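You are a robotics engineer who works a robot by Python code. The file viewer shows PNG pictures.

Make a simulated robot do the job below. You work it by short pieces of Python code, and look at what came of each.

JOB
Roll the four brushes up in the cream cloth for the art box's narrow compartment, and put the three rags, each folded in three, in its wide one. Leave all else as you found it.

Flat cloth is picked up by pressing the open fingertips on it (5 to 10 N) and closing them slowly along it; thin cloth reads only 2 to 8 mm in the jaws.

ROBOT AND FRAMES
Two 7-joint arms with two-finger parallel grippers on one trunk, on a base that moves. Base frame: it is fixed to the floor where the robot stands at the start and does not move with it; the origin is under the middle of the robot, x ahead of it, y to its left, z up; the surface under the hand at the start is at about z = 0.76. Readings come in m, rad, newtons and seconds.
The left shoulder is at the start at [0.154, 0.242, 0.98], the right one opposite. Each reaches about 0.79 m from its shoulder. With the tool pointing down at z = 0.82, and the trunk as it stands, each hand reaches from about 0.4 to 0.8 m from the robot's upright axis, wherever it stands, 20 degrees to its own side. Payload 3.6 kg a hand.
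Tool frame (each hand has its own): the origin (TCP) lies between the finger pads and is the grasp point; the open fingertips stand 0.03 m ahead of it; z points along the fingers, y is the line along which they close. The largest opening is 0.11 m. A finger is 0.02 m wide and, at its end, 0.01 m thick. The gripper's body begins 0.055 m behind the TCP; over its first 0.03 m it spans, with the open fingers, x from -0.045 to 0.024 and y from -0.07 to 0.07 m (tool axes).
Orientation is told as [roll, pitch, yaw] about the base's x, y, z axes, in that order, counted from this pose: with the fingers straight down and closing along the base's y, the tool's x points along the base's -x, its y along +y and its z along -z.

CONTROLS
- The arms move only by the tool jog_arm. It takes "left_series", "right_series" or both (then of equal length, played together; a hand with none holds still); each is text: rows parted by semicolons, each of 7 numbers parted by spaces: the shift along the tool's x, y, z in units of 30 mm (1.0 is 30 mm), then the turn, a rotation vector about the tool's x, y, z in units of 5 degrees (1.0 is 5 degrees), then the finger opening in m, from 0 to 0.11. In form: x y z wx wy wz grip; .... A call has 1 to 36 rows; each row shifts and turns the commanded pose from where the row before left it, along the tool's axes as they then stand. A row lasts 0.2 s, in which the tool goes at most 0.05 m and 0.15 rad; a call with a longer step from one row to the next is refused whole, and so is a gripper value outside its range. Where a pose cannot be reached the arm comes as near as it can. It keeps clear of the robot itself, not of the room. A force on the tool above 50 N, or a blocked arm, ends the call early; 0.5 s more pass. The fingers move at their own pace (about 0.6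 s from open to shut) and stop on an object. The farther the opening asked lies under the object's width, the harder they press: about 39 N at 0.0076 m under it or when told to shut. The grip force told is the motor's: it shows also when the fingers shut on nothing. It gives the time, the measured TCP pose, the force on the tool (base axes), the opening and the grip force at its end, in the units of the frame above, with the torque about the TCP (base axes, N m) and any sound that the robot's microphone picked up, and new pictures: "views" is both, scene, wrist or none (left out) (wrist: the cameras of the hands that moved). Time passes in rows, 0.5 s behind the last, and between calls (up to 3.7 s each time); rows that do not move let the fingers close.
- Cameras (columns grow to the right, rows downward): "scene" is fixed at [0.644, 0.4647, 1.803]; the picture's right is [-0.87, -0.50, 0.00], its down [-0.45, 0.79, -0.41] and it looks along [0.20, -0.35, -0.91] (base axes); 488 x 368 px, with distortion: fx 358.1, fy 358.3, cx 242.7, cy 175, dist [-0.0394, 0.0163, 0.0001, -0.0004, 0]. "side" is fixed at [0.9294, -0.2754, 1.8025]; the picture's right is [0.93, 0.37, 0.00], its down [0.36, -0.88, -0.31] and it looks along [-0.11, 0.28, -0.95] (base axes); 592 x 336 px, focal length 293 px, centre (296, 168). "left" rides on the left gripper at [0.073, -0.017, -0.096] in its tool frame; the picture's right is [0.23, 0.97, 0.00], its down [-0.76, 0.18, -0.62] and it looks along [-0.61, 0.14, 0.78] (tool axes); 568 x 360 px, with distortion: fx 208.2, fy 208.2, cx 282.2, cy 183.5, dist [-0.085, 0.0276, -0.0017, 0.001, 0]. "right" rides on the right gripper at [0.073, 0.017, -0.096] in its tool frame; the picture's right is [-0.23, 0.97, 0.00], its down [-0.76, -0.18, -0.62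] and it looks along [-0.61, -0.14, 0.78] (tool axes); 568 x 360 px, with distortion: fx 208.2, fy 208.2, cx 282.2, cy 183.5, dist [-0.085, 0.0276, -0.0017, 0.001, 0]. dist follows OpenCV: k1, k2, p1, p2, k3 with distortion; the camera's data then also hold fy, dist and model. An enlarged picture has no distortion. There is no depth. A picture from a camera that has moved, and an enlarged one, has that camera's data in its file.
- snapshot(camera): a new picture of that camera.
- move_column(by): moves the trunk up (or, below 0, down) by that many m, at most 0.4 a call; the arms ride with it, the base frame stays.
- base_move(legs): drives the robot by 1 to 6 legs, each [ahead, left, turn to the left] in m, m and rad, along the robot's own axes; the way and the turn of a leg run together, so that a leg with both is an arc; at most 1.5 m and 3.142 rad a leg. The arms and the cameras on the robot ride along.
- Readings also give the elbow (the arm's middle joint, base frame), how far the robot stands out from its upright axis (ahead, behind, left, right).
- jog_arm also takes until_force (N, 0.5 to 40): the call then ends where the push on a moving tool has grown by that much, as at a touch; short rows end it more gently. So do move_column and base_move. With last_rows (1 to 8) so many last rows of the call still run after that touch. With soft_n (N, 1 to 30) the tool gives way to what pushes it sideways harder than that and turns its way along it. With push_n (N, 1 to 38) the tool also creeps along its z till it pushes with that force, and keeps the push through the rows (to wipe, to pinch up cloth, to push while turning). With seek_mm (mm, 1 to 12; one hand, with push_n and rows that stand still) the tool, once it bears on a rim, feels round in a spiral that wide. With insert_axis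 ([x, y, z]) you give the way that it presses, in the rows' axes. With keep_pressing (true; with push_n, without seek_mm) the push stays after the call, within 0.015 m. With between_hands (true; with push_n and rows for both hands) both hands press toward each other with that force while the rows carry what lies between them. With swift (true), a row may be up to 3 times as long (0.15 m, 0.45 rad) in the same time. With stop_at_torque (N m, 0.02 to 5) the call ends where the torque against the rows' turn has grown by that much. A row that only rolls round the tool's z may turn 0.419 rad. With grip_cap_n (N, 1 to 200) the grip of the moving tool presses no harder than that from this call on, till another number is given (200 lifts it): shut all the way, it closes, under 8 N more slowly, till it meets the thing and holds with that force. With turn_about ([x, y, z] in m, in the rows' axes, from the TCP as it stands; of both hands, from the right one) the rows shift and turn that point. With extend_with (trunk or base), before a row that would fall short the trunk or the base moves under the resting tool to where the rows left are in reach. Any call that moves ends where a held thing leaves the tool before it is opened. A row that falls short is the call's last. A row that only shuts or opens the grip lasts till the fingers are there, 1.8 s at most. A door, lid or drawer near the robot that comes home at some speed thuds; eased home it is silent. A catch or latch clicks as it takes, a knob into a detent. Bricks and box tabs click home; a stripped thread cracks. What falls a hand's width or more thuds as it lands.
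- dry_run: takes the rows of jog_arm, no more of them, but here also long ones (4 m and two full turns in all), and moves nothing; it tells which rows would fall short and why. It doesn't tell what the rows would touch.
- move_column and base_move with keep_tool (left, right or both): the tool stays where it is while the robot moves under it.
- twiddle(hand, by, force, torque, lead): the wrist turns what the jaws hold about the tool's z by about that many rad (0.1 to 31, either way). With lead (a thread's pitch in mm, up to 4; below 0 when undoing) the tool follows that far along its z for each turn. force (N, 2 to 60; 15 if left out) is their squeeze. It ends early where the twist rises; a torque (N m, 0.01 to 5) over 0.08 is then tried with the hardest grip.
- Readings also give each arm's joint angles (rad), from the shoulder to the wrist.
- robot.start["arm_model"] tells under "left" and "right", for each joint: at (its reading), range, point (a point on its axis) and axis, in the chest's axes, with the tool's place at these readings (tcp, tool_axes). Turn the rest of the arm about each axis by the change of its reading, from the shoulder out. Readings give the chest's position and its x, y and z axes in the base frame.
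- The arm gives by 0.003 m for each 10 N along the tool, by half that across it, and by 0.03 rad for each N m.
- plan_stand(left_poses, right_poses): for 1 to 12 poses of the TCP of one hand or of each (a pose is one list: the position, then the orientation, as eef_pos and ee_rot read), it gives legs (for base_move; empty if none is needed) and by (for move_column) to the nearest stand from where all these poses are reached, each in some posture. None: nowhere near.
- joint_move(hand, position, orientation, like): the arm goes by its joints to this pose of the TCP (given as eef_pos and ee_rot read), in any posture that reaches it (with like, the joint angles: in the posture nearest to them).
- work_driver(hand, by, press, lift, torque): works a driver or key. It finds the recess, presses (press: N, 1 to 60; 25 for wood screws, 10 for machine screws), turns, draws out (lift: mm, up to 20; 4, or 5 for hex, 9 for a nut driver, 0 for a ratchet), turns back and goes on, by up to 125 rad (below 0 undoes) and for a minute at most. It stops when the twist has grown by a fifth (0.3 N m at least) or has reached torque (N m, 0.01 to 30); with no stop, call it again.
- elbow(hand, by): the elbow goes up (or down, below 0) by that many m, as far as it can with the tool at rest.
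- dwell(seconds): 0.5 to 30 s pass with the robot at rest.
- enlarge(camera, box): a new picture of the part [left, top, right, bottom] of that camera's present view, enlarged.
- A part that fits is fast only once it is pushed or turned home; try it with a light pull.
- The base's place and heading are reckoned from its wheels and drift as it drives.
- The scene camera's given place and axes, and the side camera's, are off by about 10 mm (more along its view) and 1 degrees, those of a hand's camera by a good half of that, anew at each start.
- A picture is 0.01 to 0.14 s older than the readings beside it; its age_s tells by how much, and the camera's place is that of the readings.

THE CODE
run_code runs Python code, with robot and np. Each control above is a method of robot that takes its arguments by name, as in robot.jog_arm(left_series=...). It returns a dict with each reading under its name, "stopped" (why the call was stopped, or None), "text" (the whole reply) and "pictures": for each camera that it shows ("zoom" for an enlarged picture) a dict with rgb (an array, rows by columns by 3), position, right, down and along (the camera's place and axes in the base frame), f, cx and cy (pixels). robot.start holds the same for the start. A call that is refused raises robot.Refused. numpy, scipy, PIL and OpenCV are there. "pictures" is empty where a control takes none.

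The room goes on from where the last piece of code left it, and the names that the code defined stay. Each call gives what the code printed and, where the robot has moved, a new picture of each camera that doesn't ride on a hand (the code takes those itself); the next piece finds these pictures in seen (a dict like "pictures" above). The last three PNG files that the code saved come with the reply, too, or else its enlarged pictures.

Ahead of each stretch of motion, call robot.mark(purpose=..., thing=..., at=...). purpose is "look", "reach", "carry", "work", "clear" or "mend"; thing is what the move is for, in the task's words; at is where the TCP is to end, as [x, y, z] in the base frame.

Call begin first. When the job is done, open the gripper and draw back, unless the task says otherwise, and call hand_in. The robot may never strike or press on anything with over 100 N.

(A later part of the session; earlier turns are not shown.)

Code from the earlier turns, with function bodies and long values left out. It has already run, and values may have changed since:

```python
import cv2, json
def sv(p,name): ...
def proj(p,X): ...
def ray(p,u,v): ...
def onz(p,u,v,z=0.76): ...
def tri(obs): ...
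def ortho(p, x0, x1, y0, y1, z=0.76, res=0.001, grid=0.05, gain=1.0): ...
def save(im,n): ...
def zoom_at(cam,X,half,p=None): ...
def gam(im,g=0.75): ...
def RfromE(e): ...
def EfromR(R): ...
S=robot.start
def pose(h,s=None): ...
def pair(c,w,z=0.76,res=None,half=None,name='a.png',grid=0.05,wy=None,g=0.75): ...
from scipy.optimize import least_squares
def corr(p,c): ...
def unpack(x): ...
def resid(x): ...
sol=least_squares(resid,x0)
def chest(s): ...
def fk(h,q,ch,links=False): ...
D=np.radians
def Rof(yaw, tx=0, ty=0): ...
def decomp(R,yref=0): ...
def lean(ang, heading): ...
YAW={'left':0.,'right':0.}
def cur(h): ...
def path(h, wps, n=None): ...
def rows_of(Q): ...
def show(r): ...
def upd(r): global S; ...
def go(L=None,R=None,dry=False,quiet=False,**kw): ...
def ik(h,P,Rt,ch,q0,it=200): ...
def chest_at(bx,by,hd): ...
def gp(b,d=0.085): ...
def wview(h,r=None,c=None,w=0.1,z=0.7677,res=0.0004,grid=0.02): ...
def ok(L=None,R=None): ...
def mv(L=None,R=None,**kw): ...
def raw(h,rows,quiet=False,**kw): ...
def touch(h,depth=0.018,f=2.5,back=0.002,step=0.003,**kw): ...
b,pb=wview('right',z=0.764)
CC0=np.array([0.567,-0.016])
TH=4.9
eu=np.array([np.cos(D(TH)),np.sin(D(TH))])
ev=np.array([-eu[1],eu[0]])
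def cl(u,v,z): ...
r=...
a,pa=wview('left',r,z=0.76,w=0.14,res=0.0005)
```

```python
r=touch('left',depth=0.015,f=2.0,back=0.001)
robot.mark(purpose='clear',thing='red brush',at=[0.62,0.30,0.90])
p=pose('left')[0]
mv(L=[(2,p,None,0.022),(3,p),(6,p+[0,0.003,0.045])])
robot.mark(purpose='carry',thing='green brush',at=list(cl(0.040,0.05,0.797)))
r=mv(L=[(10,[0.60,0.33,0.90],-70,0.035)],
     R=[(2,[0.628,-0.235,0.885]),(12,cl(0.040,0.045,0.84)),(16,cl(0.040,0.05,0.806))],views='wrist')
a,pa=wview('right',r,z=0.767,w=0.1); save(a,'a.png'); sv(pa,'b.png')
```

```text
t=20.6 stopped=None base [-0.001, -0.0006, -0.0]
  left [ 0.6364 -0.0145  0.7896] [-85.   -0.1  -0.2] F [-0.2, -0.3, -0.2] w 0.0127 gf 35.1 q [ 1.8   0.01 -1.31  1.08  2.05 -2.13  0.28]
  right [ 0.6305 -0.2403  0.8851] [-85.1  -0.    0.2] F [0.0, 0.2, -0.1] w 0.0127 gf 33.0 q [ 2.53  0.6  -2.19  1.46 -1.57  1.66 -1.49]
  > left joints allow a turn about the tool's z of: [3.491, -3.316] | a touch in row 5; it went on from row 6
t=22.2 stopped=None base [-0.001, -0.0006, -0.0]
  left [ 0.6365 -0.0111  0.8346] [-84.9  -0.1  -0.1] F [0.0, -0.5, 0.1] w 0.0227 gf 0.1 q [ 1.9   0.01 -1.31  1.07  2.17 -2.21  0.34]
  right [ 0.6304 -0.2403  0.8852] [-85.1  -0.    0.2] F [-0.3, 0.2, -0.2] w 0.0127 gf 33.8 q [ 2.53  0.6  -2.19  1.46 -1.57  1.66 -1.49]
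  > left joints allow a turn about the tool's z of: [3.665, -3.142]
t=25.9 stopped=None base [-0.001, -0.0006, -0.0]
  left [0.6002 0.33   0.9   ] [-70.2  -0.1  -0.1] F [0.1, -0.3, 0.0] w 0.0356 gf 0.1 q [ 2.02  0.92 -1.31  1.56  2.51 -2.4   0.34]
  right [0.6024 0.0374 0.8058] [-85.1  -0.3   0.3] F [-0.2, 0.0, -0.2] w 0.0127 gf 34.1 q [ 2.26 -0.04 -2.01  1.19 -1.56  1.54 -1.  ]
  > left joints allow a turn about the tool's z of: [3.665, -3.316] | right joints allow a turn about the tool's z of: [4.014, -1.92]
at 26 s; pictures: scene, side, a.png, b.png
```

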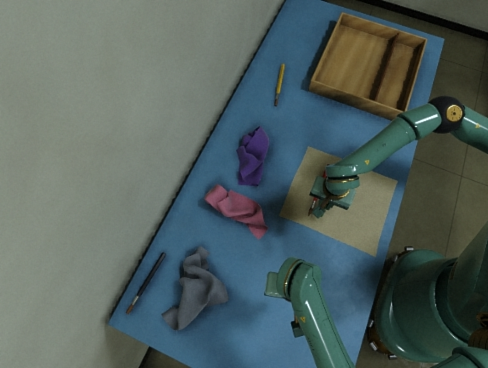

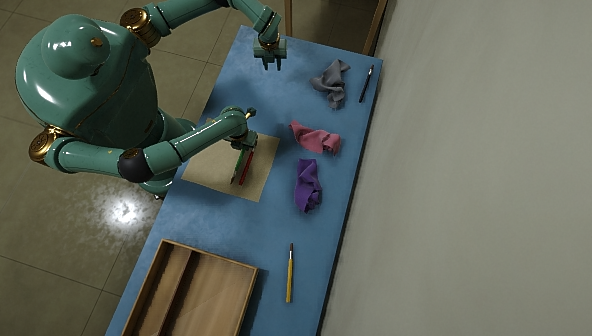

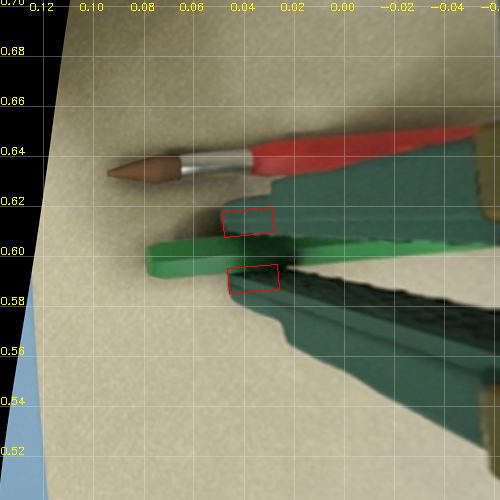

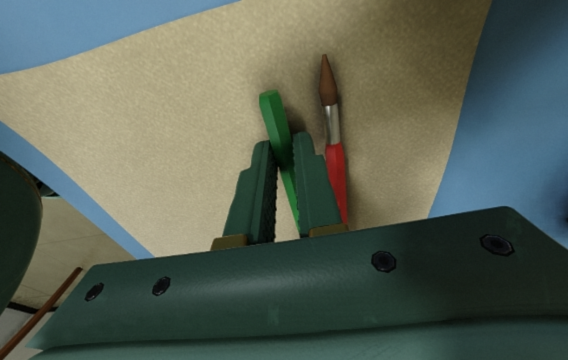

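```python
mv(R=[(3,[0.6105,0.042,0.802])])
r=touch('right',depth=0.015,f=2.0,back=0.001)
robot.mark(purpose='clear',thing='green brush',at=[0.56,-0.27,0.93])
p=pose('right')[0]
mv(R=[(2,p,None,0.019),(3,p),(6,p+[0,-0.003,0.05]),(16,[0.56,-0.27,0.93],-75,0.035)])
a,b=pair((0.62,-0.015),0.16,z=0.767)
```

```text
t=26.8 stopped=None base [-0.001, -0.0006, -0.0]
  left [0.6003 0.33   0.8999] [-70.2   0.   -0.1] F [0.0, -0.3, -0.1] w 0.0356 gf 0.1 q [ 2.02  0.92 -1.31  1.56  2.51 -2.4   0.34]
  right [0.6109 0.0425 0.8017] [-85.1  -0.1   0.3] F [-0.1, -0.1, 0.1] w 0.0127 gf 33.6 q [ 2.24 -0.08 -2.01  1.12 -1.55  1.55 -1.04]
  > right joints allow a turn about the tool's z of: [4.014, -1.92]
t=28.7 stopped=None base [-0.001, -0.0006, -0.0]
  left [0.6002 0.33   0.9   ] [-70.2  -0.1  -0.1] F [0.1, -0.3, 0.3] w 0.0356 gf 0.1 q [ 2.02  0.92 -1.31  1.56  2.51 -2.4   0.34]
  right [0.6099 0.0424 0.7934] [-85.1  -0.1   0.3] F [0.1, -0.2, -0.1] w 0.0127 gf 34.0 q [ 2.22 -0.08 -2.02  1.13 -1.56  1.54 -1.03]
  > right joints allow a turn about the tool's z of: [4.014, -1.92] | a touch in row 5; it went on from row 6
t=32.3 stopped=None base [-0.001, -0.0006, -0.0]
  left [0.6003 0.3298 0.8999] [-70.2   0.   -0.1] F [0.4, -0.2, 0.0] w 0.0356 gf 0.0 q [ 2.02  0.92 -1.31  1.56  2.51 -2.4   0.34]
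  right [ 0.5609 -0.2706  0.9297] [-75.1   0.1  -0.2] F [0.0, 0.0, 0.1] w 0.0338 gf 0.0 q [ 2.64  0.84 -2.07  1.75 -1.73  1.87 -1.63]
  > right joints allow a turn about the tool's z of: [4.712, -1.222]
at 32 s; pictures: scene, side, a.png
```

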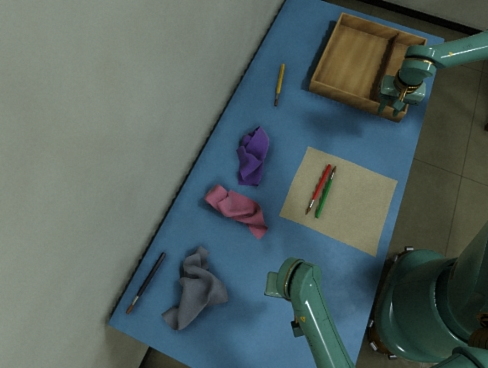

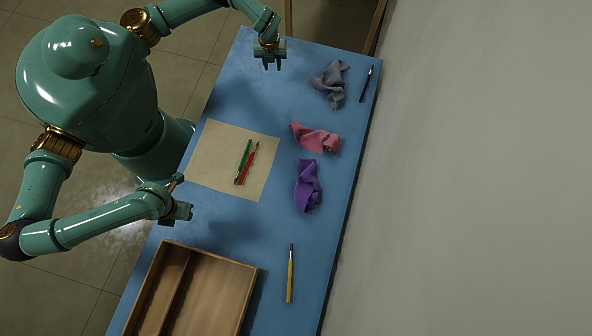

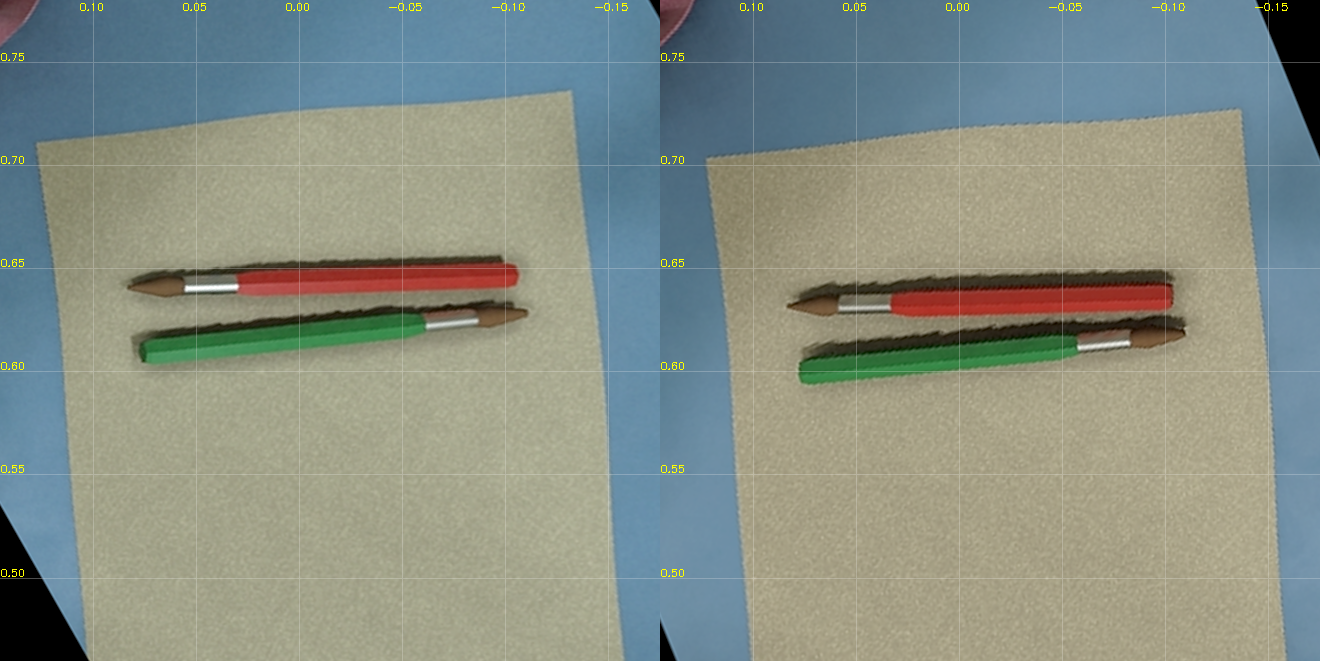

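```python
ZT=0.759
def resid2(x):
    r=resid(x); return np.r_[r,(x[24]-ZT)/0.001]
sol=least_squares(resid2,sol.x); CC,zt,hb,PN=unpack(sol.x); print(CC['scene'],CC['side'],zt,hb)
for b in ['y','d']: print(b,gp(b))
def zoomc(cam,X,half):
    return corr(zoom_at(cam,X,half),CC[cam])
def pair(c,w,z=0.762,res=None,half=None,name='a.png',grid=0.05,wy=None,g=0.75):
    wy=wy or w
    res=res or max(w,wy)*2/660
    half=half or max(50,max(w,wy)*480)
    a=zoomc('scene',[*c,z],half); b=zoomc('side',[*c,z],half*1.15)
    ia=ortho(a,c[0]-w,c[0]+w,c[1]-wy,c[1]+wy,z=z,res=res,grid=grid); ib=ortho(b,c[0]-w,c[0]+w,c[1]-wy,c[1]+wy,z=z,res=res,grid=grid)
    save(gam(np.hstack([ia,ib]),g),name); return a,b
for st in [(0.11,0.16,-25),(0.11,0.16,-32),(0.11,0.2,-30),(0.10,0.2,-35)]:
    for t in (0,8):
        q,e1,e2=ik('left',np.r_[gp('d',0.075)[:2],0.79],Rof(-88.9,*lean(t,1)),chest_at(*st),S['left_joint angles']); print('dark',st,t,np.round(q,2),round(e1,3),round(e2,3))
for st in [(0.13,-0.05,15),(0.13,-0.1,20),(0.125,-0.05,22)]:
    for t in (0,8):
        q,e1,e2=ik('right',np.r_[gp('y')[:2],0.795],Rof(-71.8,*lean(t,18)),chest_at(*st),S['right_joint angles']); print('yel',st,t,np.round(q,2),round(e1,3),round(e2,3))
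```

```text
[-0.0023 -0.0017 -0.0021  0.0025  0.0003 -0.008 ] [-0.0082  0.008   0.0072 -0.0071 -0.0102 -0.0035] 0.7592655425110303 0.058692643487629585
y [ 0.9266 -0.3179  0.7653]
d [0.9411 0.4755 0.7653]
dark (0.11, 0.16, -25) 0 [ 1.89  0.77 -1.02  0.19  1.71 -1.96 -1.07] 0.002 0.012
dark (0.11, 0.16, -25) 8 [ 1.68  1.   -0.92  0.72  1.77 -1.93 -0.85] 0.0 0.0
dark (0.11, 0.16, -32) 0 [ 1.8   1.04 -1.02  0.4   1.83 -2.03 -0.99] 0.0 0.0
dark (0.11, 0.16, -32) 8 [ 1.62  1.24 -0.99  0.81  1.89 -1.87 -0.87] 0.0 0.0
dark (0.11, 0.2, -30) 0 [ 1.75  1.   -1.    0.59  1.89 -2.09 -0.79] 0.0 0.0
dark (0.11, 0.2, -30) 8 [ 1.61  1.15 -0.97  0.91  1.87 -1.92 -0.72] 0.0 0.0
dark (0.1, 0.2, -35) 0 [ 1.76  1.09 -1.03  0.5   1.89 -2.05 -0.89] 0.0 0.0
dark (0.1, 0.2, -35) 8 [ 1.61  1.27 -1.02  0.85  1.91 -1.86 -0.81] 0.0 0.0
yel (0.13, -0.05, 15) 0 [ 2.14  0.65 -2.15  0.62 -1.62  1.72 -2.25] 0.0 0.0
yel (0.13, -0.05, 15) 8 [ 2.19  0.8  -2.09  0.9  -1.66  1.5  -2.04] 0.0 0.0
yel (0.13, -0.1, 20) 0 [ 2.21  0.78 -2.17  0.85 -1.66  1.67 -2.06] 0.0 0.0
yel (0.13, -0.1, 20) 8 [ 2.25  0.91 -2.12  1.07 -1.7   1.48 -1.88] 0.0 0.0
yel (0.125, -0.05, 22) 0 [ 2.23  0.88 -2.21  0.78 -1.65  1.68 -2.21] 0.0 0.0
yel (0.125, -0.05, 22) 8 [ 2.28  1.02 -2.17  1.01 -1.68  1.49 -2.03] 0.0 0.0
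at 32 s; pictures: none, as the robot has not moved
```

```python
def leg_to(x,y,hd):
    bx,by,bh=S['robot x, y, heading']; th=D(hd)-bh
    d=np.array([[np.cos(bh),np.sin(bh)],[-np.sin(bh),np.cos(bh)]])@[x-bx,y-by]
    if abs(th)>1e-4:
        V=np.array([[np.sin(th),-(1-np.cos(th))],[1-np.cos(th),np.sin(th)]])/th; d=np.linalg.solve(V,d)
    return [float(d[0]),float(d[1]),float(th)]
def drive(x,y,hd,**kw):
    lg=leg_to(x,y,hd); r=robot.base_move(legs=[lg],**kw)
    if 'keep_tool' not in kw:
        for h in YAW: YAW[h]+=np.degrees(lg[2])
    upd(r); show(r); return r
robot.mark(purpose='reach',thing='dark brush',at=[0.941,0.466,0.79])
r=drive(0.11,0.2,-30)
```

```text
t=34.2 stopped=None base [0.1088, 0.2012, -0.529]
  left [0.795  0.1806 0.9008] [-100.6   -0.    -0.2] F [0.1, -0.3, 0.1] w 0.0356 gf 0.1 q [ 2.02  0.92 -1.31  1.56  2.52 -2.4   0.34]
  right [ 0.4572 -0.3167  0.9298] [-105.6   -0.    -0.2] F [-0.2, -0.1, 0.2] w 0.0338 gf 0.0 q [ 2.64  0.84 -2.07  1.75 -1.73  1.87 -1.63]
at 34 s; pictures: scene, side
```

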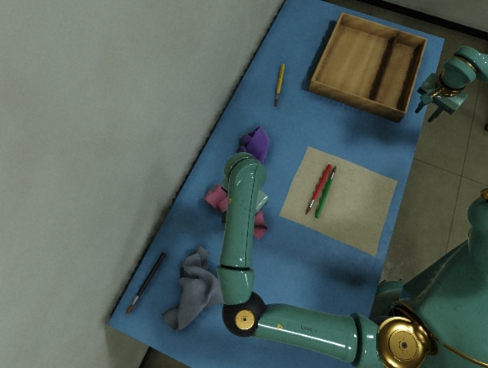

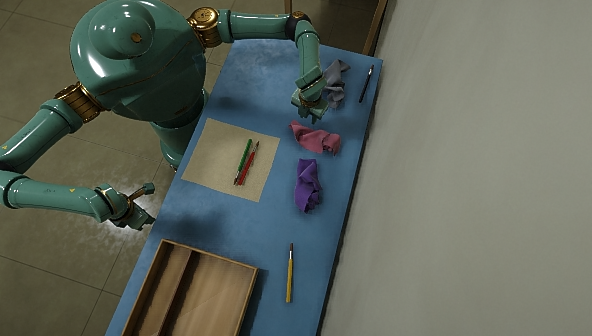

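```python
a,b=pair((0.96,0.5),0.13,z=0.759,grid=0.02,g=0.6)
zz=robot.enlarge(camera='side',box=[340,0,440,110])['pictures']['zoom']; save(cv2.resize(gam(zz['rgb'],0.55),None,fx=2,fy=2,interpolation=cv2.INTER_CUBIC),'b.png')
```

```text
at 34 s; pictures: a.png, b.png
```

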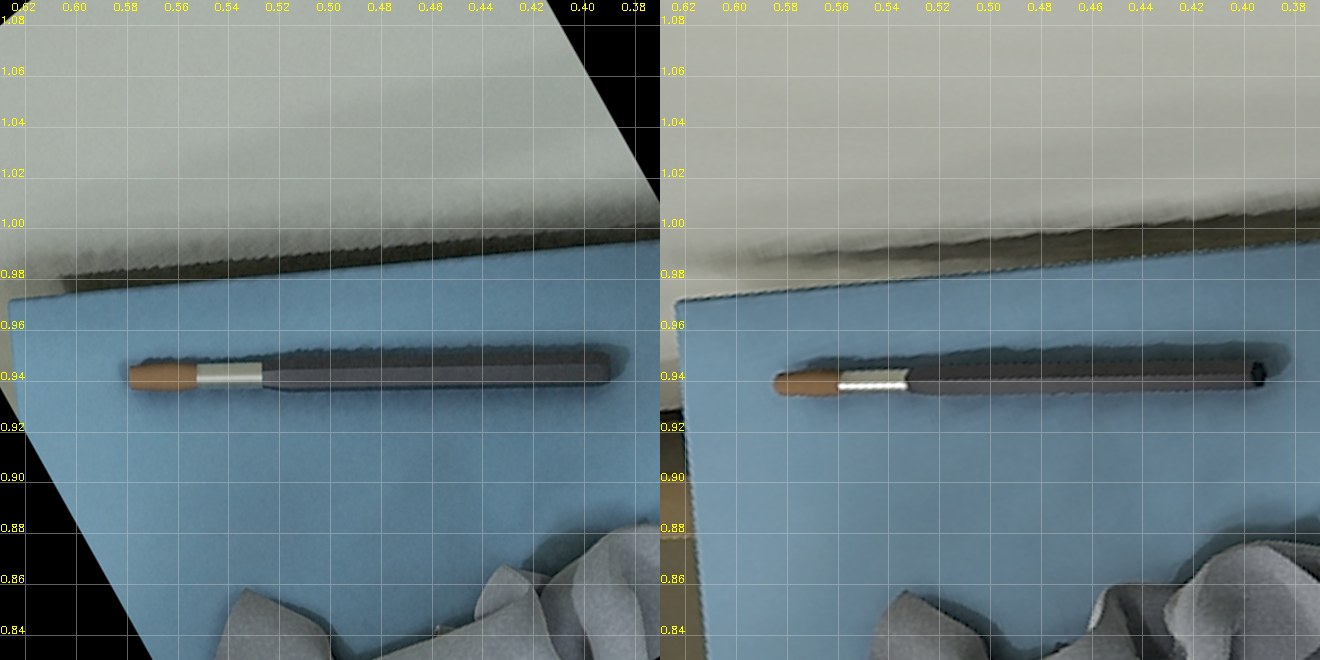

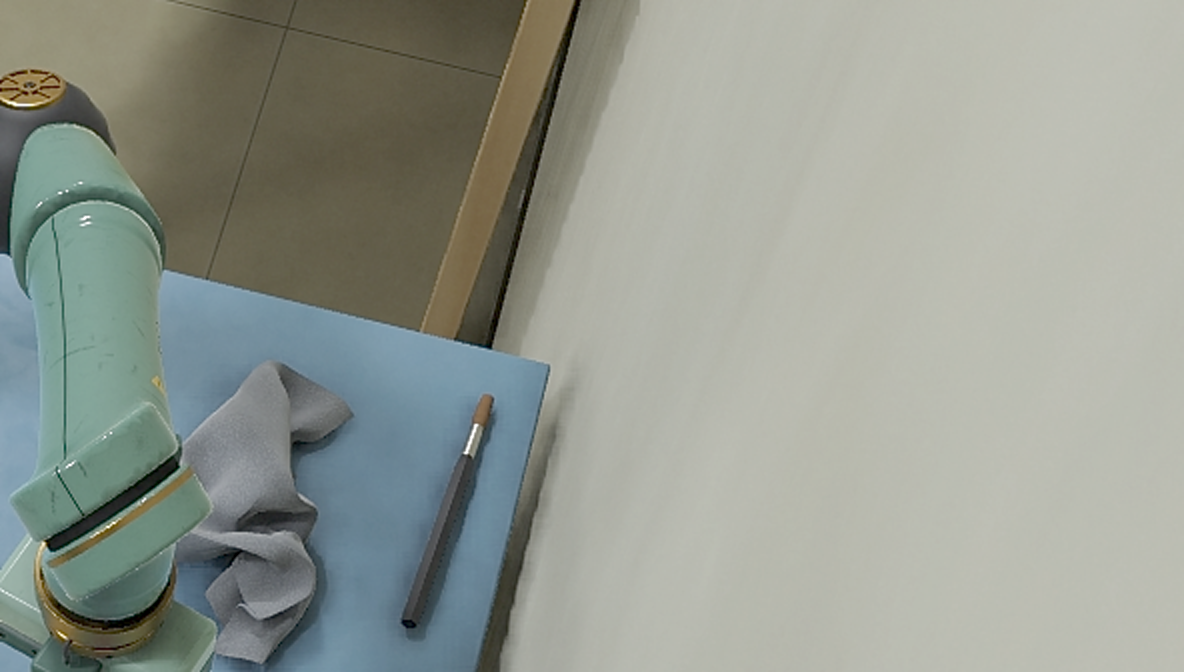

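```python
def tip(p,o):
    o=o if np.ndim(o) else (o,0,0)
    return np.array(p,float)-0.03*Rof(*o)[:,2]
def W(n,p,o,g=None): return (n,tip(p,o),o,g)
def tipnow(h):
    p,R=pose(h); return p+0.03*R[:,2]
o=(-88,*lean(18,2))
r=mv(L=[W(8,[0.89,0.40,0.85],(-92,*lean(14,2))),W(13,[0.932,0.462,0.795],o,0.035)],views='wrist')
a,pa=wview('left',r,c=tipnow('left')[:2],z=0.763,w=0.1); save(a,'a.png'); sv(pa,'b.png')
```

```text
t=37.9 stopped=None base [0.1085, 0.201, -0.528]
  left [0.9233 0.4614 0.8227] [-87.9   0.5 -17.9] F [0.0, -0.1, 0.2] w 0.0356 gf 0.1 q [ 1.6   1.37 -1.04  1.28  1.85 -1.72 -0.6 ]
  right [ 0.4578 -0.3164  0.9298] [-105.5   -0.1   -0.1] F [0.0, -0.1, -0.1] w 0.0338 gf 0.0 q [ 2.64  0.84 -2.07  1.75 -1.73  1.87 -1.63]
  > left joints allow a turn about the tool's z of: [2.443, -3.491]
at 38 s; pictures: scene, side, a.png, b.png
```

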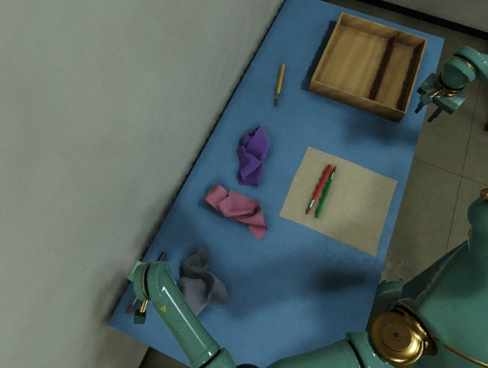

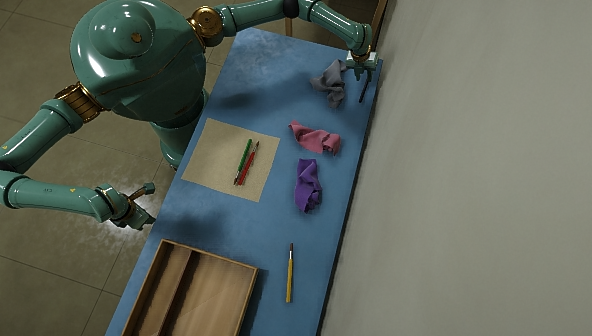

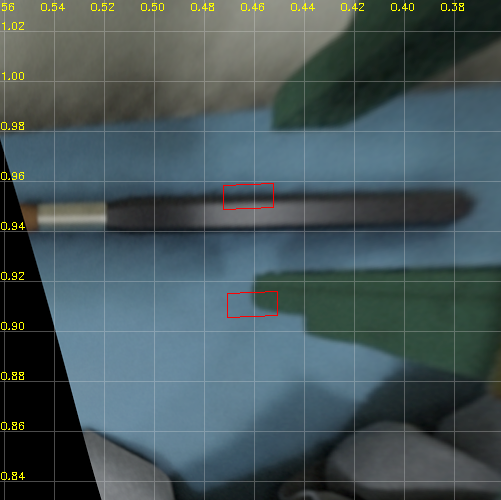

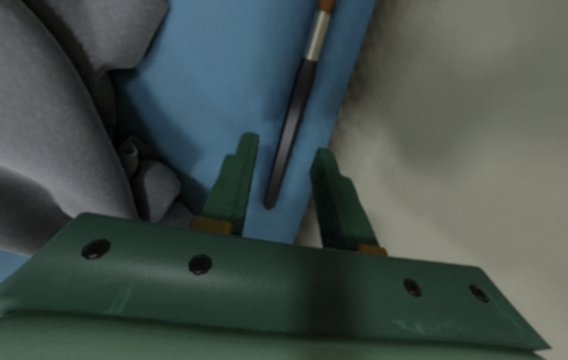

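```python
o=(-88,*lean(17,2))
mv(L=[W(3,[0.943,0.457,0.779],o,0.03),W(5,[0.9445,0.457,0.769],o,0.026)])
r=touch('left',depth=0.015,f=2.0,back=0.001)
print(tipnow('left'))
a,pa=wview('left',c=tipnow('left')[:2],z=0.763,w=0.1); save(a,'a.png'); sv(pa,'b.png')
```

```text
t=39.3 stopped=None base [0.1085, 0.201, -0.528]
  left [0.9354 0.4575 0.7977] [-87.9   0.7 -17. ] F [-0.2, 0.2, 0.3] w 0.0257 gf 0.0 q [ 1.57  1.31 -1.05  1.19  1.81 -1.67 -0.65]
  right [ 0.4578 -0.3164  0.9298] [-105.5   -0.1   -0.1] F [0.0, 0.0, -0.1] w 0.0338 gf 0.1 q [ 2.64  0.84 -2.07  1.75 -1.73  1.87 -1.63]
  > left joints allow a turn about the tool's z of: [2.269, -3.665]
t=41.9 stopped=None base [0.1085, 0.201, -0.528]
  left [0.9356 0.4569 0.7916] [-88.    0.6 -17. ] F [-0.3, -0.2, 0.2] w 0.0257 gf 0.2 q [ 1.55  1.31 -1.05  1.19  1.8  -1.65 -0.65]
  right [ 0.4578 -0.3163  0.9299] [-105.5   -0.1   -0.1] F [-0.2, -0.1, -0.1] w 0.0338 gf 0.0 q [ 2.64  0.84 -2.07  1.75 -1.73  1.87 -1.63]
  > left joints allow a turn about the tool's z of: [2.269, -3.665] | a touch in row 4; it went on from row 6
[0.9444 0.4572 0.7629]
at 42 s; pictures: scene, side, a.png, b.png
```

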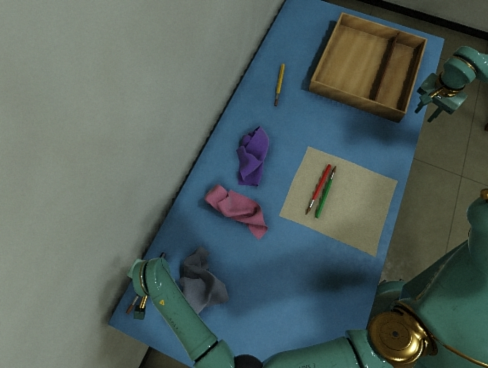

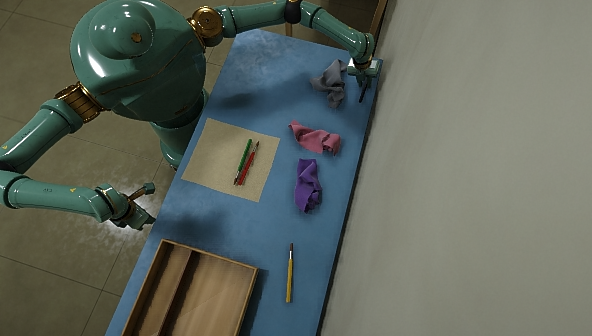

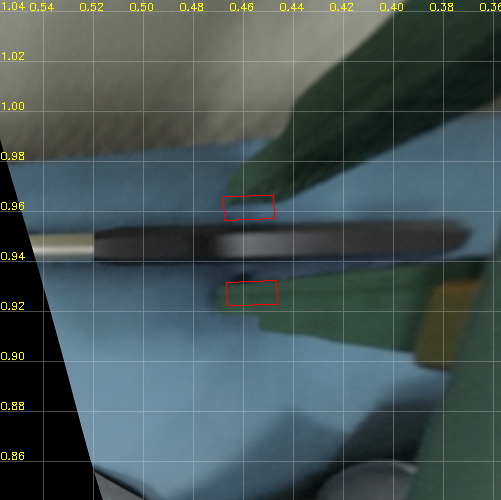

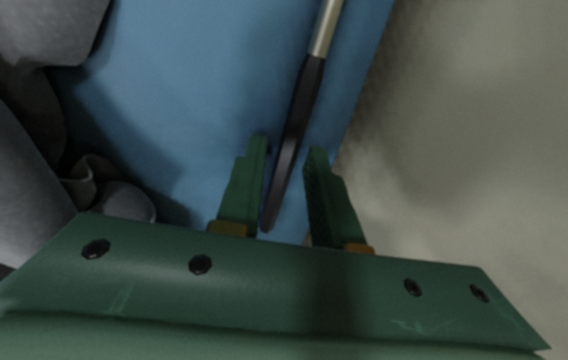

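```python
o=(-88,*lean(6,2))
mv(L=[W(6,[0.927,0.457,0.7592],o,0.02),(8,None,None,0.006),(9,None)])
robot.mark(purpose='carry',thing='dark brush',at=[0.78,0.22,0.90])
r=mv(L=[W(4,[0.915,0.45,0.82],o),(13,[0.76,0.24,0.90],-105)],views='wrist')
sv(r['pictures']['left'],'a.png')
```

```text
t=44.6 stopped=None base [0.1085, 0.201, -0.528]
  left [0.9238 0.4574 0.7896] [-88.    0.2  -6. ] F [-0.3, 0.1, 0.2] w 0.0127 gf 36.7 q [ 1.63  1.22 -1.06  1.01  1.96 -1.93 -0.63]
  right [ 0.4578 -0.3163  0.9299] [-105.5   -0.1   -0.1] F [-0.1, -0.1, 0.1] w 0.0338 gf 0.0 q [ 2.64  0.84 -2.07  1.75 -1.73  1.87 -1.63]
  > left joints allow a turn about the tool's z of: [2.443, -3.665]
t=47.6 stopped=None base [0.1085, 0.201, -0.528]
  left [0.7593 0.2403 0.8996] [-105.1    0.1    0.1] F [0.0, -0.1, 0.2] w 0.0127 gf 36.4 q [ 1.97  1.13 -1.25  1.8   2.6  -2.44  0.33]
  right [ 0.4578 -0.3164  0.9298] [-105.5   -0.1   -0.1] F [-0.1, -0.1, -0.1] w 0.0338 gf 0.0 q [ 2.64  0.84 -2.07  1.75 -1.73  1.87 -1.63]
  > left joints allow a turn about the tool's z of: [3.665, -2.967]
at 48 s; pictures: scene, side, a.png
```

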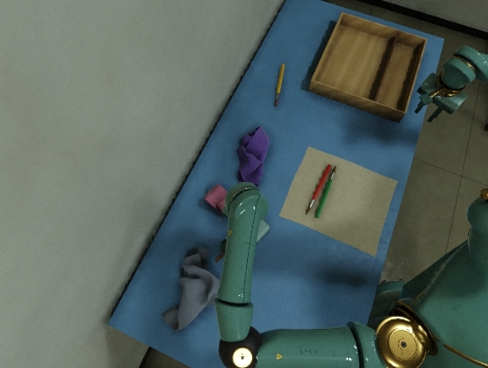

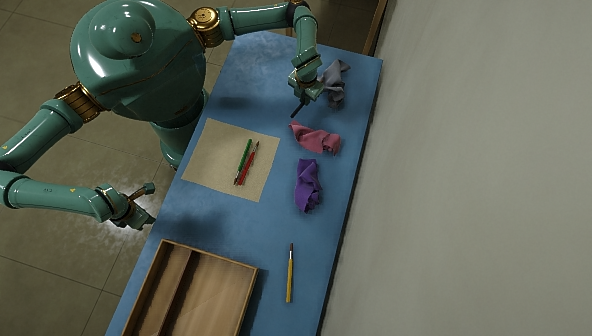

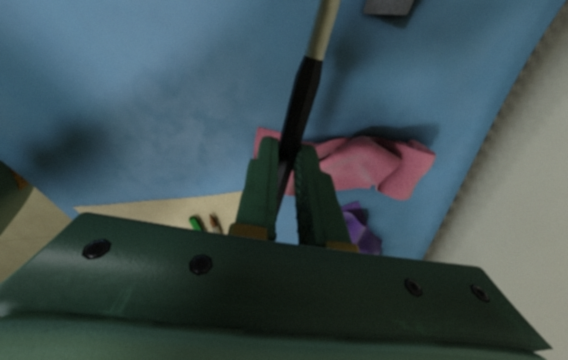

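```python
robot.mark(purpose='reach',thing='yellow brush',at=[0.927,-0.318,0.794])
r=drive(0.12,-0.1,20)
r=mv(R=[(7,[0.90,-0.29,0.89],-68),(11,[0.927,-0.32,0.83],-71.8,0.038)],views='wrist')
a,pa=wview('right',r,z=0.768,w=0.1); save(a,'a.png'); sv(pa,'b.png')
```

```text
t=50.3 stopped=None base [0.129, -0.1001, 0.38]
  left [0.4907 0.4396 0.8993] [-52.9  -0.1   0.1] F [0.0, -0.3, -0.1] w 0.0127 gf 36.7 q [ 1.97  1.13 -1.25  1.8   2.6  -2.44  0.32]
  right [ 0.7451 -0.1401  0.9299] [-53.4  -0.1  -0.1] F [0.1, -0.1, 0.0] w 0.0338 gf 0.0 q [ 2.64  0.84 -2.07  1.75 -1.73  1.87 -1.63]
t=53.5 stopped=None base [0.1289, -0.0998, 0.38]
  left [0.4914 0.4394 0.8994] [-53.   -0.1   0.1] F [0.0, -0.5, -0.4] w 0.0127 gf 36.8 q [ 1.98  1.13 -1.25  1.8   2.61 -2.45  0.33]
  right [ 0.9274 -0.3201  0.8301] [-71.7   0.3   0.1] F [-0.1, -0.1, -0.1] w 0.0367 gf 0.0 q [ 2.26  0.82 -2.13  0.81 -1.74  1.78 -2.15]
  > right joints allow a turn about the tool's z of: [5.236, -0.873]
at 54 s; pictures: scene, side, a.png, b.png
```

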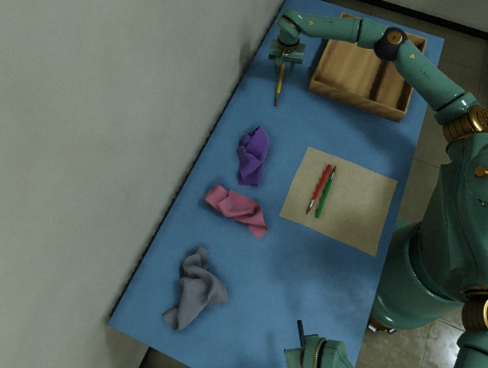

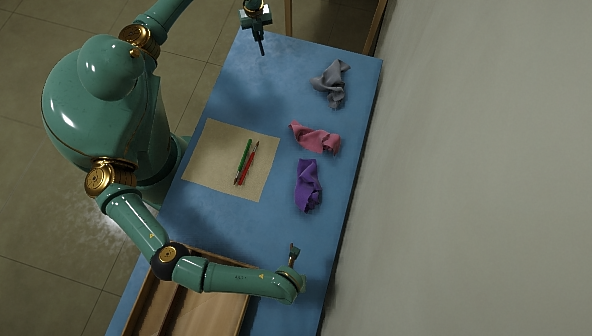

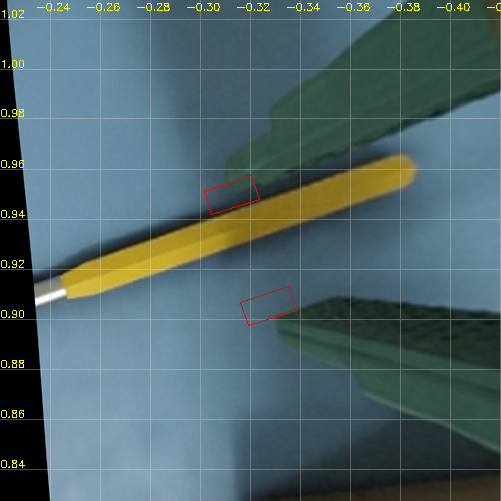

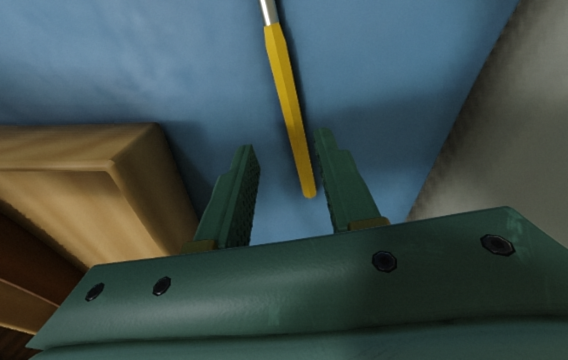

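```python
mv(R=[(5,[0.932,-0.3145,0.799],-71.3,0.036)])
r=touch('right',depth=0.018,f=2.0,back=0.002)
p=pose('right')[0]
mv(R=[(3,p,None,0.006),(4,p)])
robot.mark(purpose='carry',thing='yellow brush',at=[0.76,-0.17,0.90])
r=mv(R=[(4,p+[-0.008,0.004,0.06]),(12,[0.78,-0.16,0.90],-68)],views='wrist')
sv(r['pictures']['right'],'a.png')
```

```text
t=54.8 stopped=None base [0.1289, -0.0998, 0.38]
  left [0.4914 0.4395 0.8994] [-53.   -0.1   0.1] F [-0.2, -0.5, -0.2] w 0.0127 gf 36.5 q [ 1.98  1.13 -1.25  1.8   2.61 -2.45  0.33]
  right [ 0.9318 -0.3148  0.7988] [-71.2  -0.2  -0.1] F [-0.1, -0.1, -0.1] w 0.0367 gf 0.1 q [ 2.18  0.8  -2.1   0.79 -1.72  1.72 -2.13]
  > right joints allow a turn about the tool's z of: [5.061, -0.873]
t=56.7 stopped=None base [0.1289, -0.0998, 0.38]
  left [0.4913 0.4394 0.8995] [-53.   -0.1   0.1] F [0.2, -0.3, 0.1] w 0.0127 gf 36.4 q [ 1.98  1.13 -1.25  1.8   2.61 -2.45  0.33]
  right [ 0.9329 -0.314   0.794 ] [-71.3  -0.2  -0.1] F [0.0, -0.2, -0.1] w 0.0367 gf 0.0 q [ 2.17  0.8  -2.1   0.78 -1.72  1.71 -2.13]
  > right joints allow a turn about the tool's z of: [5.061, -0.873] | a touch in row 4; it went on from row 7
t=58.5 stopped=None base [0.1289, -0.0998, 0.38]
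  left [0.4913 0.4394 0.8995] [-53.   -0.1   0.1] F [0.3, -0.3, 0.2] w 0.0127 gf 37.1 q [ 1.98  1.13 -1.25  1.8   2.61 -2.45  0.33]
  right [ 0.9323 -0.3141  0.7938] [-71.3  -0.2   0.2] F [0.0, -0.1, 0.2] w 0.0127 gf 35.6 q [ 2.17  0.8  -2.1   0.78 -1.72  1.71 -2.13]
  > right joints allow a turn about the tool's z of: [5.061, -0.873]
t=61.3 stopped=None base [0.1289, -0.0998, 0.38]
  left [0.4914 0.4394 0.8994] [-53.   -0.1   0.1] F [0.4, -0.6, 0.0] w 0.0127 gf 36.2 q [ 1.98  1.13 -1.25  1.8   2.61 -2.45  0.33]
  right [ 0.7793 -0.16    0.9   ] [-68.   -0.1  -0.3] F [0.0, -0.3, -0.1] w 0.0127 gf 36.6 q [ 2.52  0.88 -2.01  1.66 -1.83  1.88 -1.47]
  > right joints allow a turn about the tool's z of: [4.887, -1.571]
at 61 s; pictures: scene, side, a.png
```

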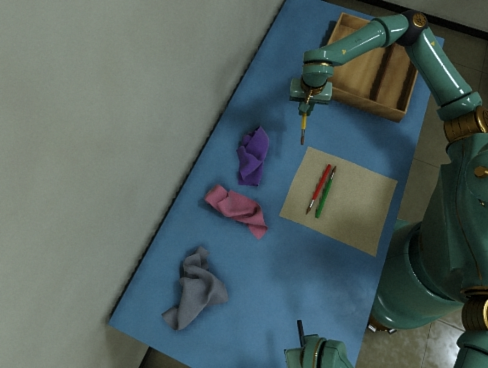

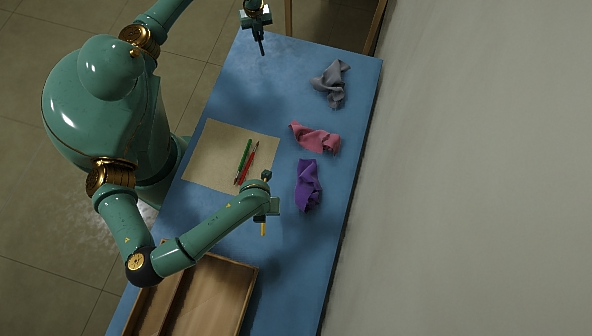

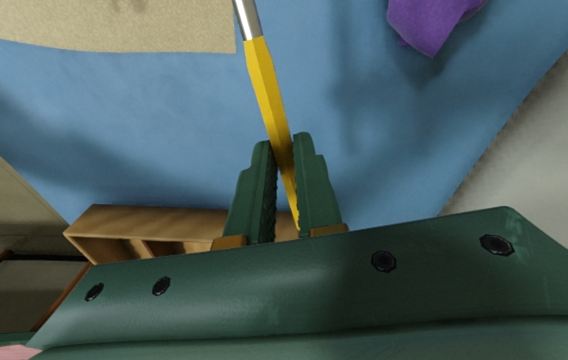

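```python
def PS(p,o):
    o=o if np.ndim(o) else (o,0,0)
    return [*map(float,p),*map(float,EfromR(Rof(*o)))]
Y=TH-90
Lp=[(cl(0.135,0.095,0.79),(Y,0,0)),(cl(-0.135,0.095,0.79),(Y,0,0)),(cl(0.15,0.095,0.80),(Y,*lean(15,180))),(cl(0.02,0.095,0.81),(Y,*lean(45,5)))]
Rp=[(cl(0.135,-0.095,0.79),(Y,0,0)),(cl(-0.135,-0.095,0.79),(Y,0,0)),(cl(0.15,-0.095,0.80),(Y,*lean(15,180))),(cl(0.02,-0.095,0.81),(Y,*lean(45,5)))]
for bx in (0.02,0.05,0.08):
    for h,Ps in (('left',Lp),('right',Rp)):
        for p,o in Ps:
            q,e1,e2=ik(h,p,Rof(*o),chest_at(bx,-0.06,5),S[h+'_joint angles']); print(bx,h,np.round(q,2),round(e1,3),round(e2,3))
r=robot.plan_stand(left_poses=[PS(*a) for a in Lp],right_poses=[PS(*a) for a in Rp]); print(r['text'])
```

```text
0.02 left [ 1.75  0.18 -1.15  1.04  2.   -2.24  0.01] 0.0 0.0
0.02 left [ 1.81  0.54 -1.43  2.3   2.24 -2.11  0.89] 0.0 0.0
0.02 left [ 1.82 -0.22 -0.25  0.3   1.29 -2.55 -0.25] 0.007 0.035
0.02 left [ 1.61  0.53 -1.35  2.22  1.33 -2.2   0.67] 0.0 0.0
0.02 right [ 2.12  0.22 -1.91  1.06 -1.78  1.67 -1.28] 0.0 0.0
0.02 right [ 2.21  0.55 -1.83  2.31 -1.96  1.59 -0.32] 0.0 0.0
0.02 right [ 2.01 -0.17 -2.23  0.16 -1.57  2.19 -2.04] 0.003 0.014
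0.02 right [ 2.27  0.49 -2.02  2.24 -2.82  1.62 -0.13] 0.0 0.0
0.05 left [ 1.74  0.27 -1.2   1.25  2.08 -2.25  0.14] 0.0 0.0
0.05 left [ 1.83  0.54 -1.45  2.4   2.24 -2.09  0.99] 0.0 0.0
0.05 left [ 1.86  0.06 -1.26  0.7   2.37 -2.47  0.03] 0.0 0.0
0.05 left [ 1.65  0.54 -1.41  2.32  1.41 -2.29  0.83] 0.0 0.0
0.05 right [ 2.15  0.29 -1.9   1.26 -1.8   1.64 -1.15] 0.0 0.0
0.05 right [ 2.21  0.53 -1.81  2.41 -1.98  1.59 -0.2 ] 0.0 0.0
0.05 right [ 2.11  0.08 -1.99  0.75 -1.65  1.98 -1.63] 0.0 0.001
0.05 right [ 2.29  0.47 -2.03  2.33 -2.85  1.71 -0.07] 0.0 0.0
0.08 left [ 1.74  0.35 -1.24  1.43  2.13 -2.24  0.25] 0.0 0.0
0.08 left [ 1.84  0.52 -1.47  2.5   2.24 -2.06  1.09] 0.0 0.0
0.08 left [ 1.84  0.19 -1.32  1.01  2.47 -2.44  0.19] 0.0 0.0
0.08 left [ 1.7   0.54 -1.48  2.42  1.5  -2.38  1.  ] 0.0 0.001
0.08 right [ 2.16  0.35 -1.89  1.43 -1.83  1.63 -1.03] 0.0 0.0
0.08 right [ 2.21  0.49 -1.79  2.49 -1.99  1.59 -0.07] 0.0 0.0
0.08 right [ 2.14  0.2  -1.94  1.03 -1.65  1.9  -1.43] 0.0 0.0
0.08 right [ 2.33  0.42 -2.06  2.42 -2.86  1.77  0.02] 0.0 0.0
legs: [[0.0, 0.15, 0.0], [0.0, 0.0, -0.524]]
by: -0.1
at 61 s; pictures: scene, side
```

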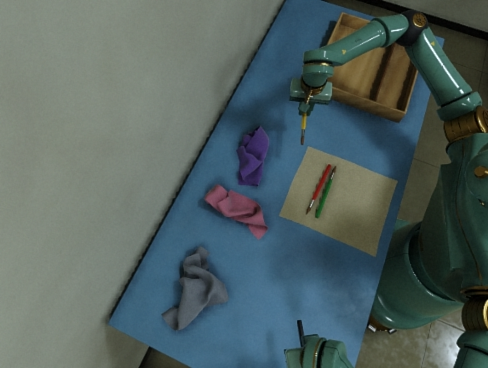

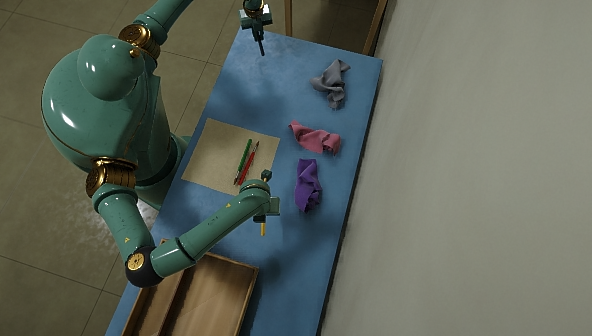

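```python
robot.mark(purpose='carry',thing='yellow brush',at=[0.628,-0.02,0.805])
r=drive(0.05,-0.06,5)
r=mv(R=[(8,[0.632,-0.06,0.86],-86),(12,[0.629,-0.02,0.825],-86.5)],views='wrist')
a,pa=wview('right',r,z=0.768,w=0.12); save(a,'b.png'); sv(pa,'c.png')
a,b=pair((0.62,-0.015),0.16,z=0.767)
```

```text
t=62.7 stopped=None base [0.0428, -0.0585, 0.083]
  left [0.5525 0.3484 0.8994] [-70.   -0.    0.1] F [-0.1, -0.6, -0.1] w 0.0127 gf 36.7 q [ 1.98  1.13 -1.25  1.8   2.61 -2.45  0.33]
  right [ 0.6533 -0.3093  0.8998] [-85.1  -0.1  -0.4] F [-0.1, -0.2, 0.0] w 0.0127 gf 35.8 q [ 2.51  0.88 -2.    1.66 -1.83  1.88 -1.47]
t=66.1 stopped=None base [0.0429, -0.0587, 0.085]
  left [0.5521 0.349  0.8994] [-69.9  -0.    0.1] F [0.1, -0.3, 0.1] w 0.0127 gf 36.6 q [ 1.98  1.13 -1.25  1.8   2.61 -2.45  0.33]
  right [ 0.6283 -0.021   0.8245] [-86.1   0.3   0.1] F [0.0, -0.2, -0.2] w 0.0127 gf 36.5 q [ 2.2   0.18 -1.8   1.45 -1.82  1.7  -0.86]
  > right joints allow a turn about the tool's z of: [4.189, -2.094]
at 66 s; pictures: scene, side, b.png, c.png, a.png
```

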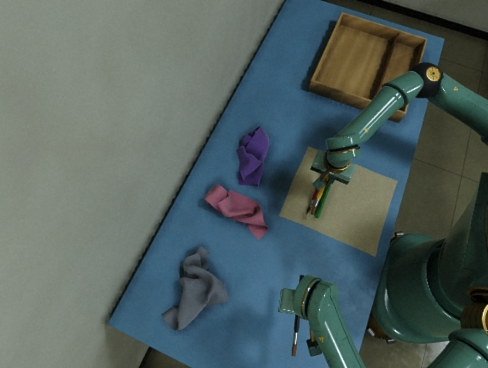

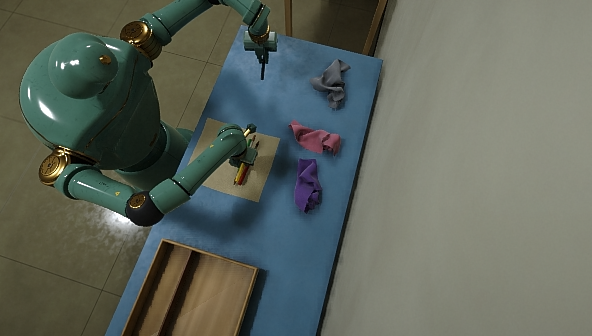

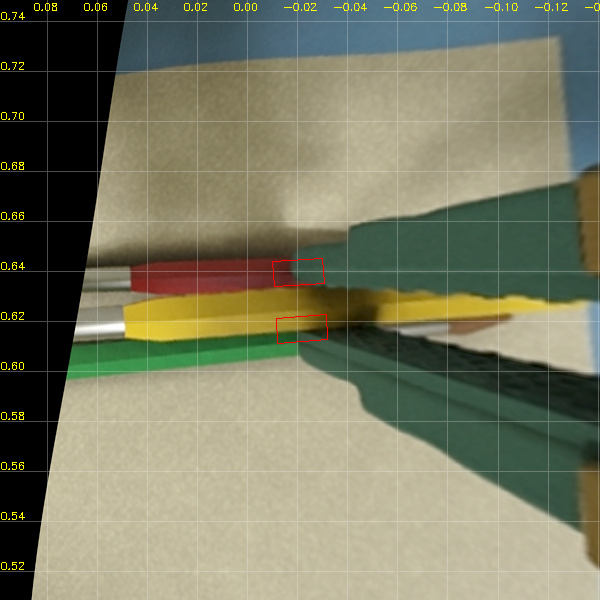

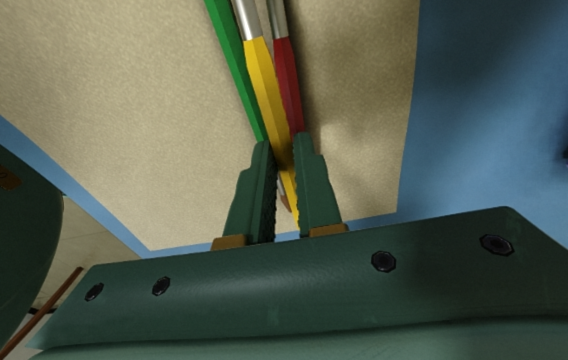

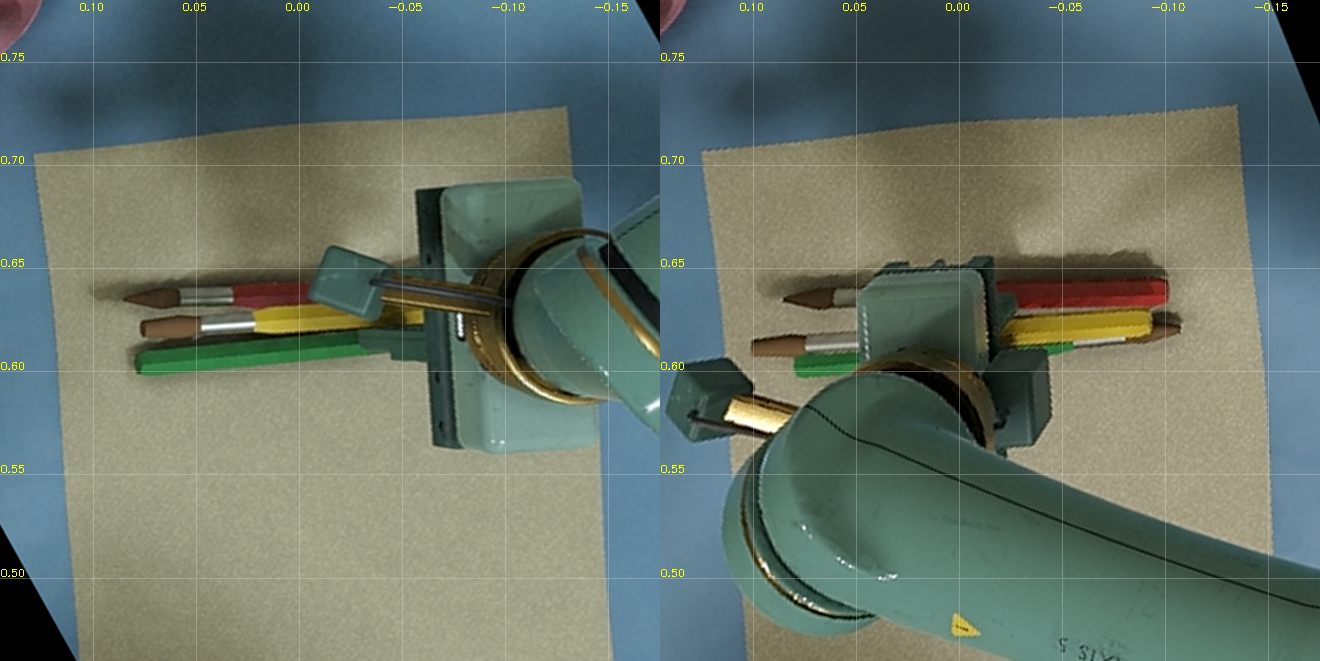

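```python
mv(R=[(3,[0.6295,-0.028,0.811],-86.5)])
r=touch('right',depth=0.012,f=1.8,back=0.001)
p=pose('right')[0]
robot.mark(purpose='clear',thing='yellow brush',at=[0.68,-0.25,0.88])
mv(R=[(2,p,None,0.021),(3,p),(6,p+[0,-0.003,0.04]),(14,[0.68,-0.26,0.88],Y,0.03)])
a,b=pair((0.62,-0.015),0.16,z=0.767)
```

```text
t=67.1 stopped=None base [0.0429, -0.0587, 0.085]
  left [0.5521 0.3491 0.8994] [-69.9  -0.    0.1] F [0.1, -0.5, 0.0] w 0.0127 gf 36.8 q [ 1.98  1.13 -1.25  1.8   2.61 -2.45  0.33]
  right [ 0.6294 -0.0273  0.8117] [-86.6  -0.2  -0. ] F [-0.1, -0.2, 0.0] w 0.0127 gf 36.6 q [ 2.18  0.2  -1.82  1.46 -1.83  1.68 -0.84]
  > right joints allow a turn about the tool's z of: [4.189, -2.094]
t=68.9 stopped=None base [0.0429, -0.0587, 0.085]
  left [0.5521 0.3491 0.8994] [-69.9  -0.    0.1] F [0.0, -0.4, 0.0] w 0.0127 gf 36.6 q [ 1.98  1.13 -1.25  1.8   2.61 -2.45  0.33]
  right [ 0.6288 -0.0284  0.8071] [-86.6  -0.2  -0. ] F [-0.1, -0.1, -0.1] w 0.0127 gf 35.9 q [ 2.18  0.2  -1.82  1.47 -1.84  1.67 -0.83]
  > right joints allow a turn about the tool's z of: [4.189, -2.094] | a touch in row 4; it went on from row 5
t=73.0 stopped=None base [0.0429, -0.0587, 0.085]
  left [0.5522 0.349  0.8994] [-69.9  -0.    0.1] F [0.0, -0.3, 0.0] w 0.0127 gf 36.8 q [ 1.98  1.13 -1.25  1.8   2.61 -2.45  0.33]
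  right [ 0.6795 -0.2587  0.8797] [-85.5  -0.1  -0. ] F [0.1, 0.1, 0.2] w 0.0286 gf 0.1 q [ 2.4   0.73 -1.96  1.55 -1.81  1.82 -1.39]
  > right joints allow a turn about the tool's z of: [4.887, -1.571]
at 73 s; pictures: scene, side, a.png
```

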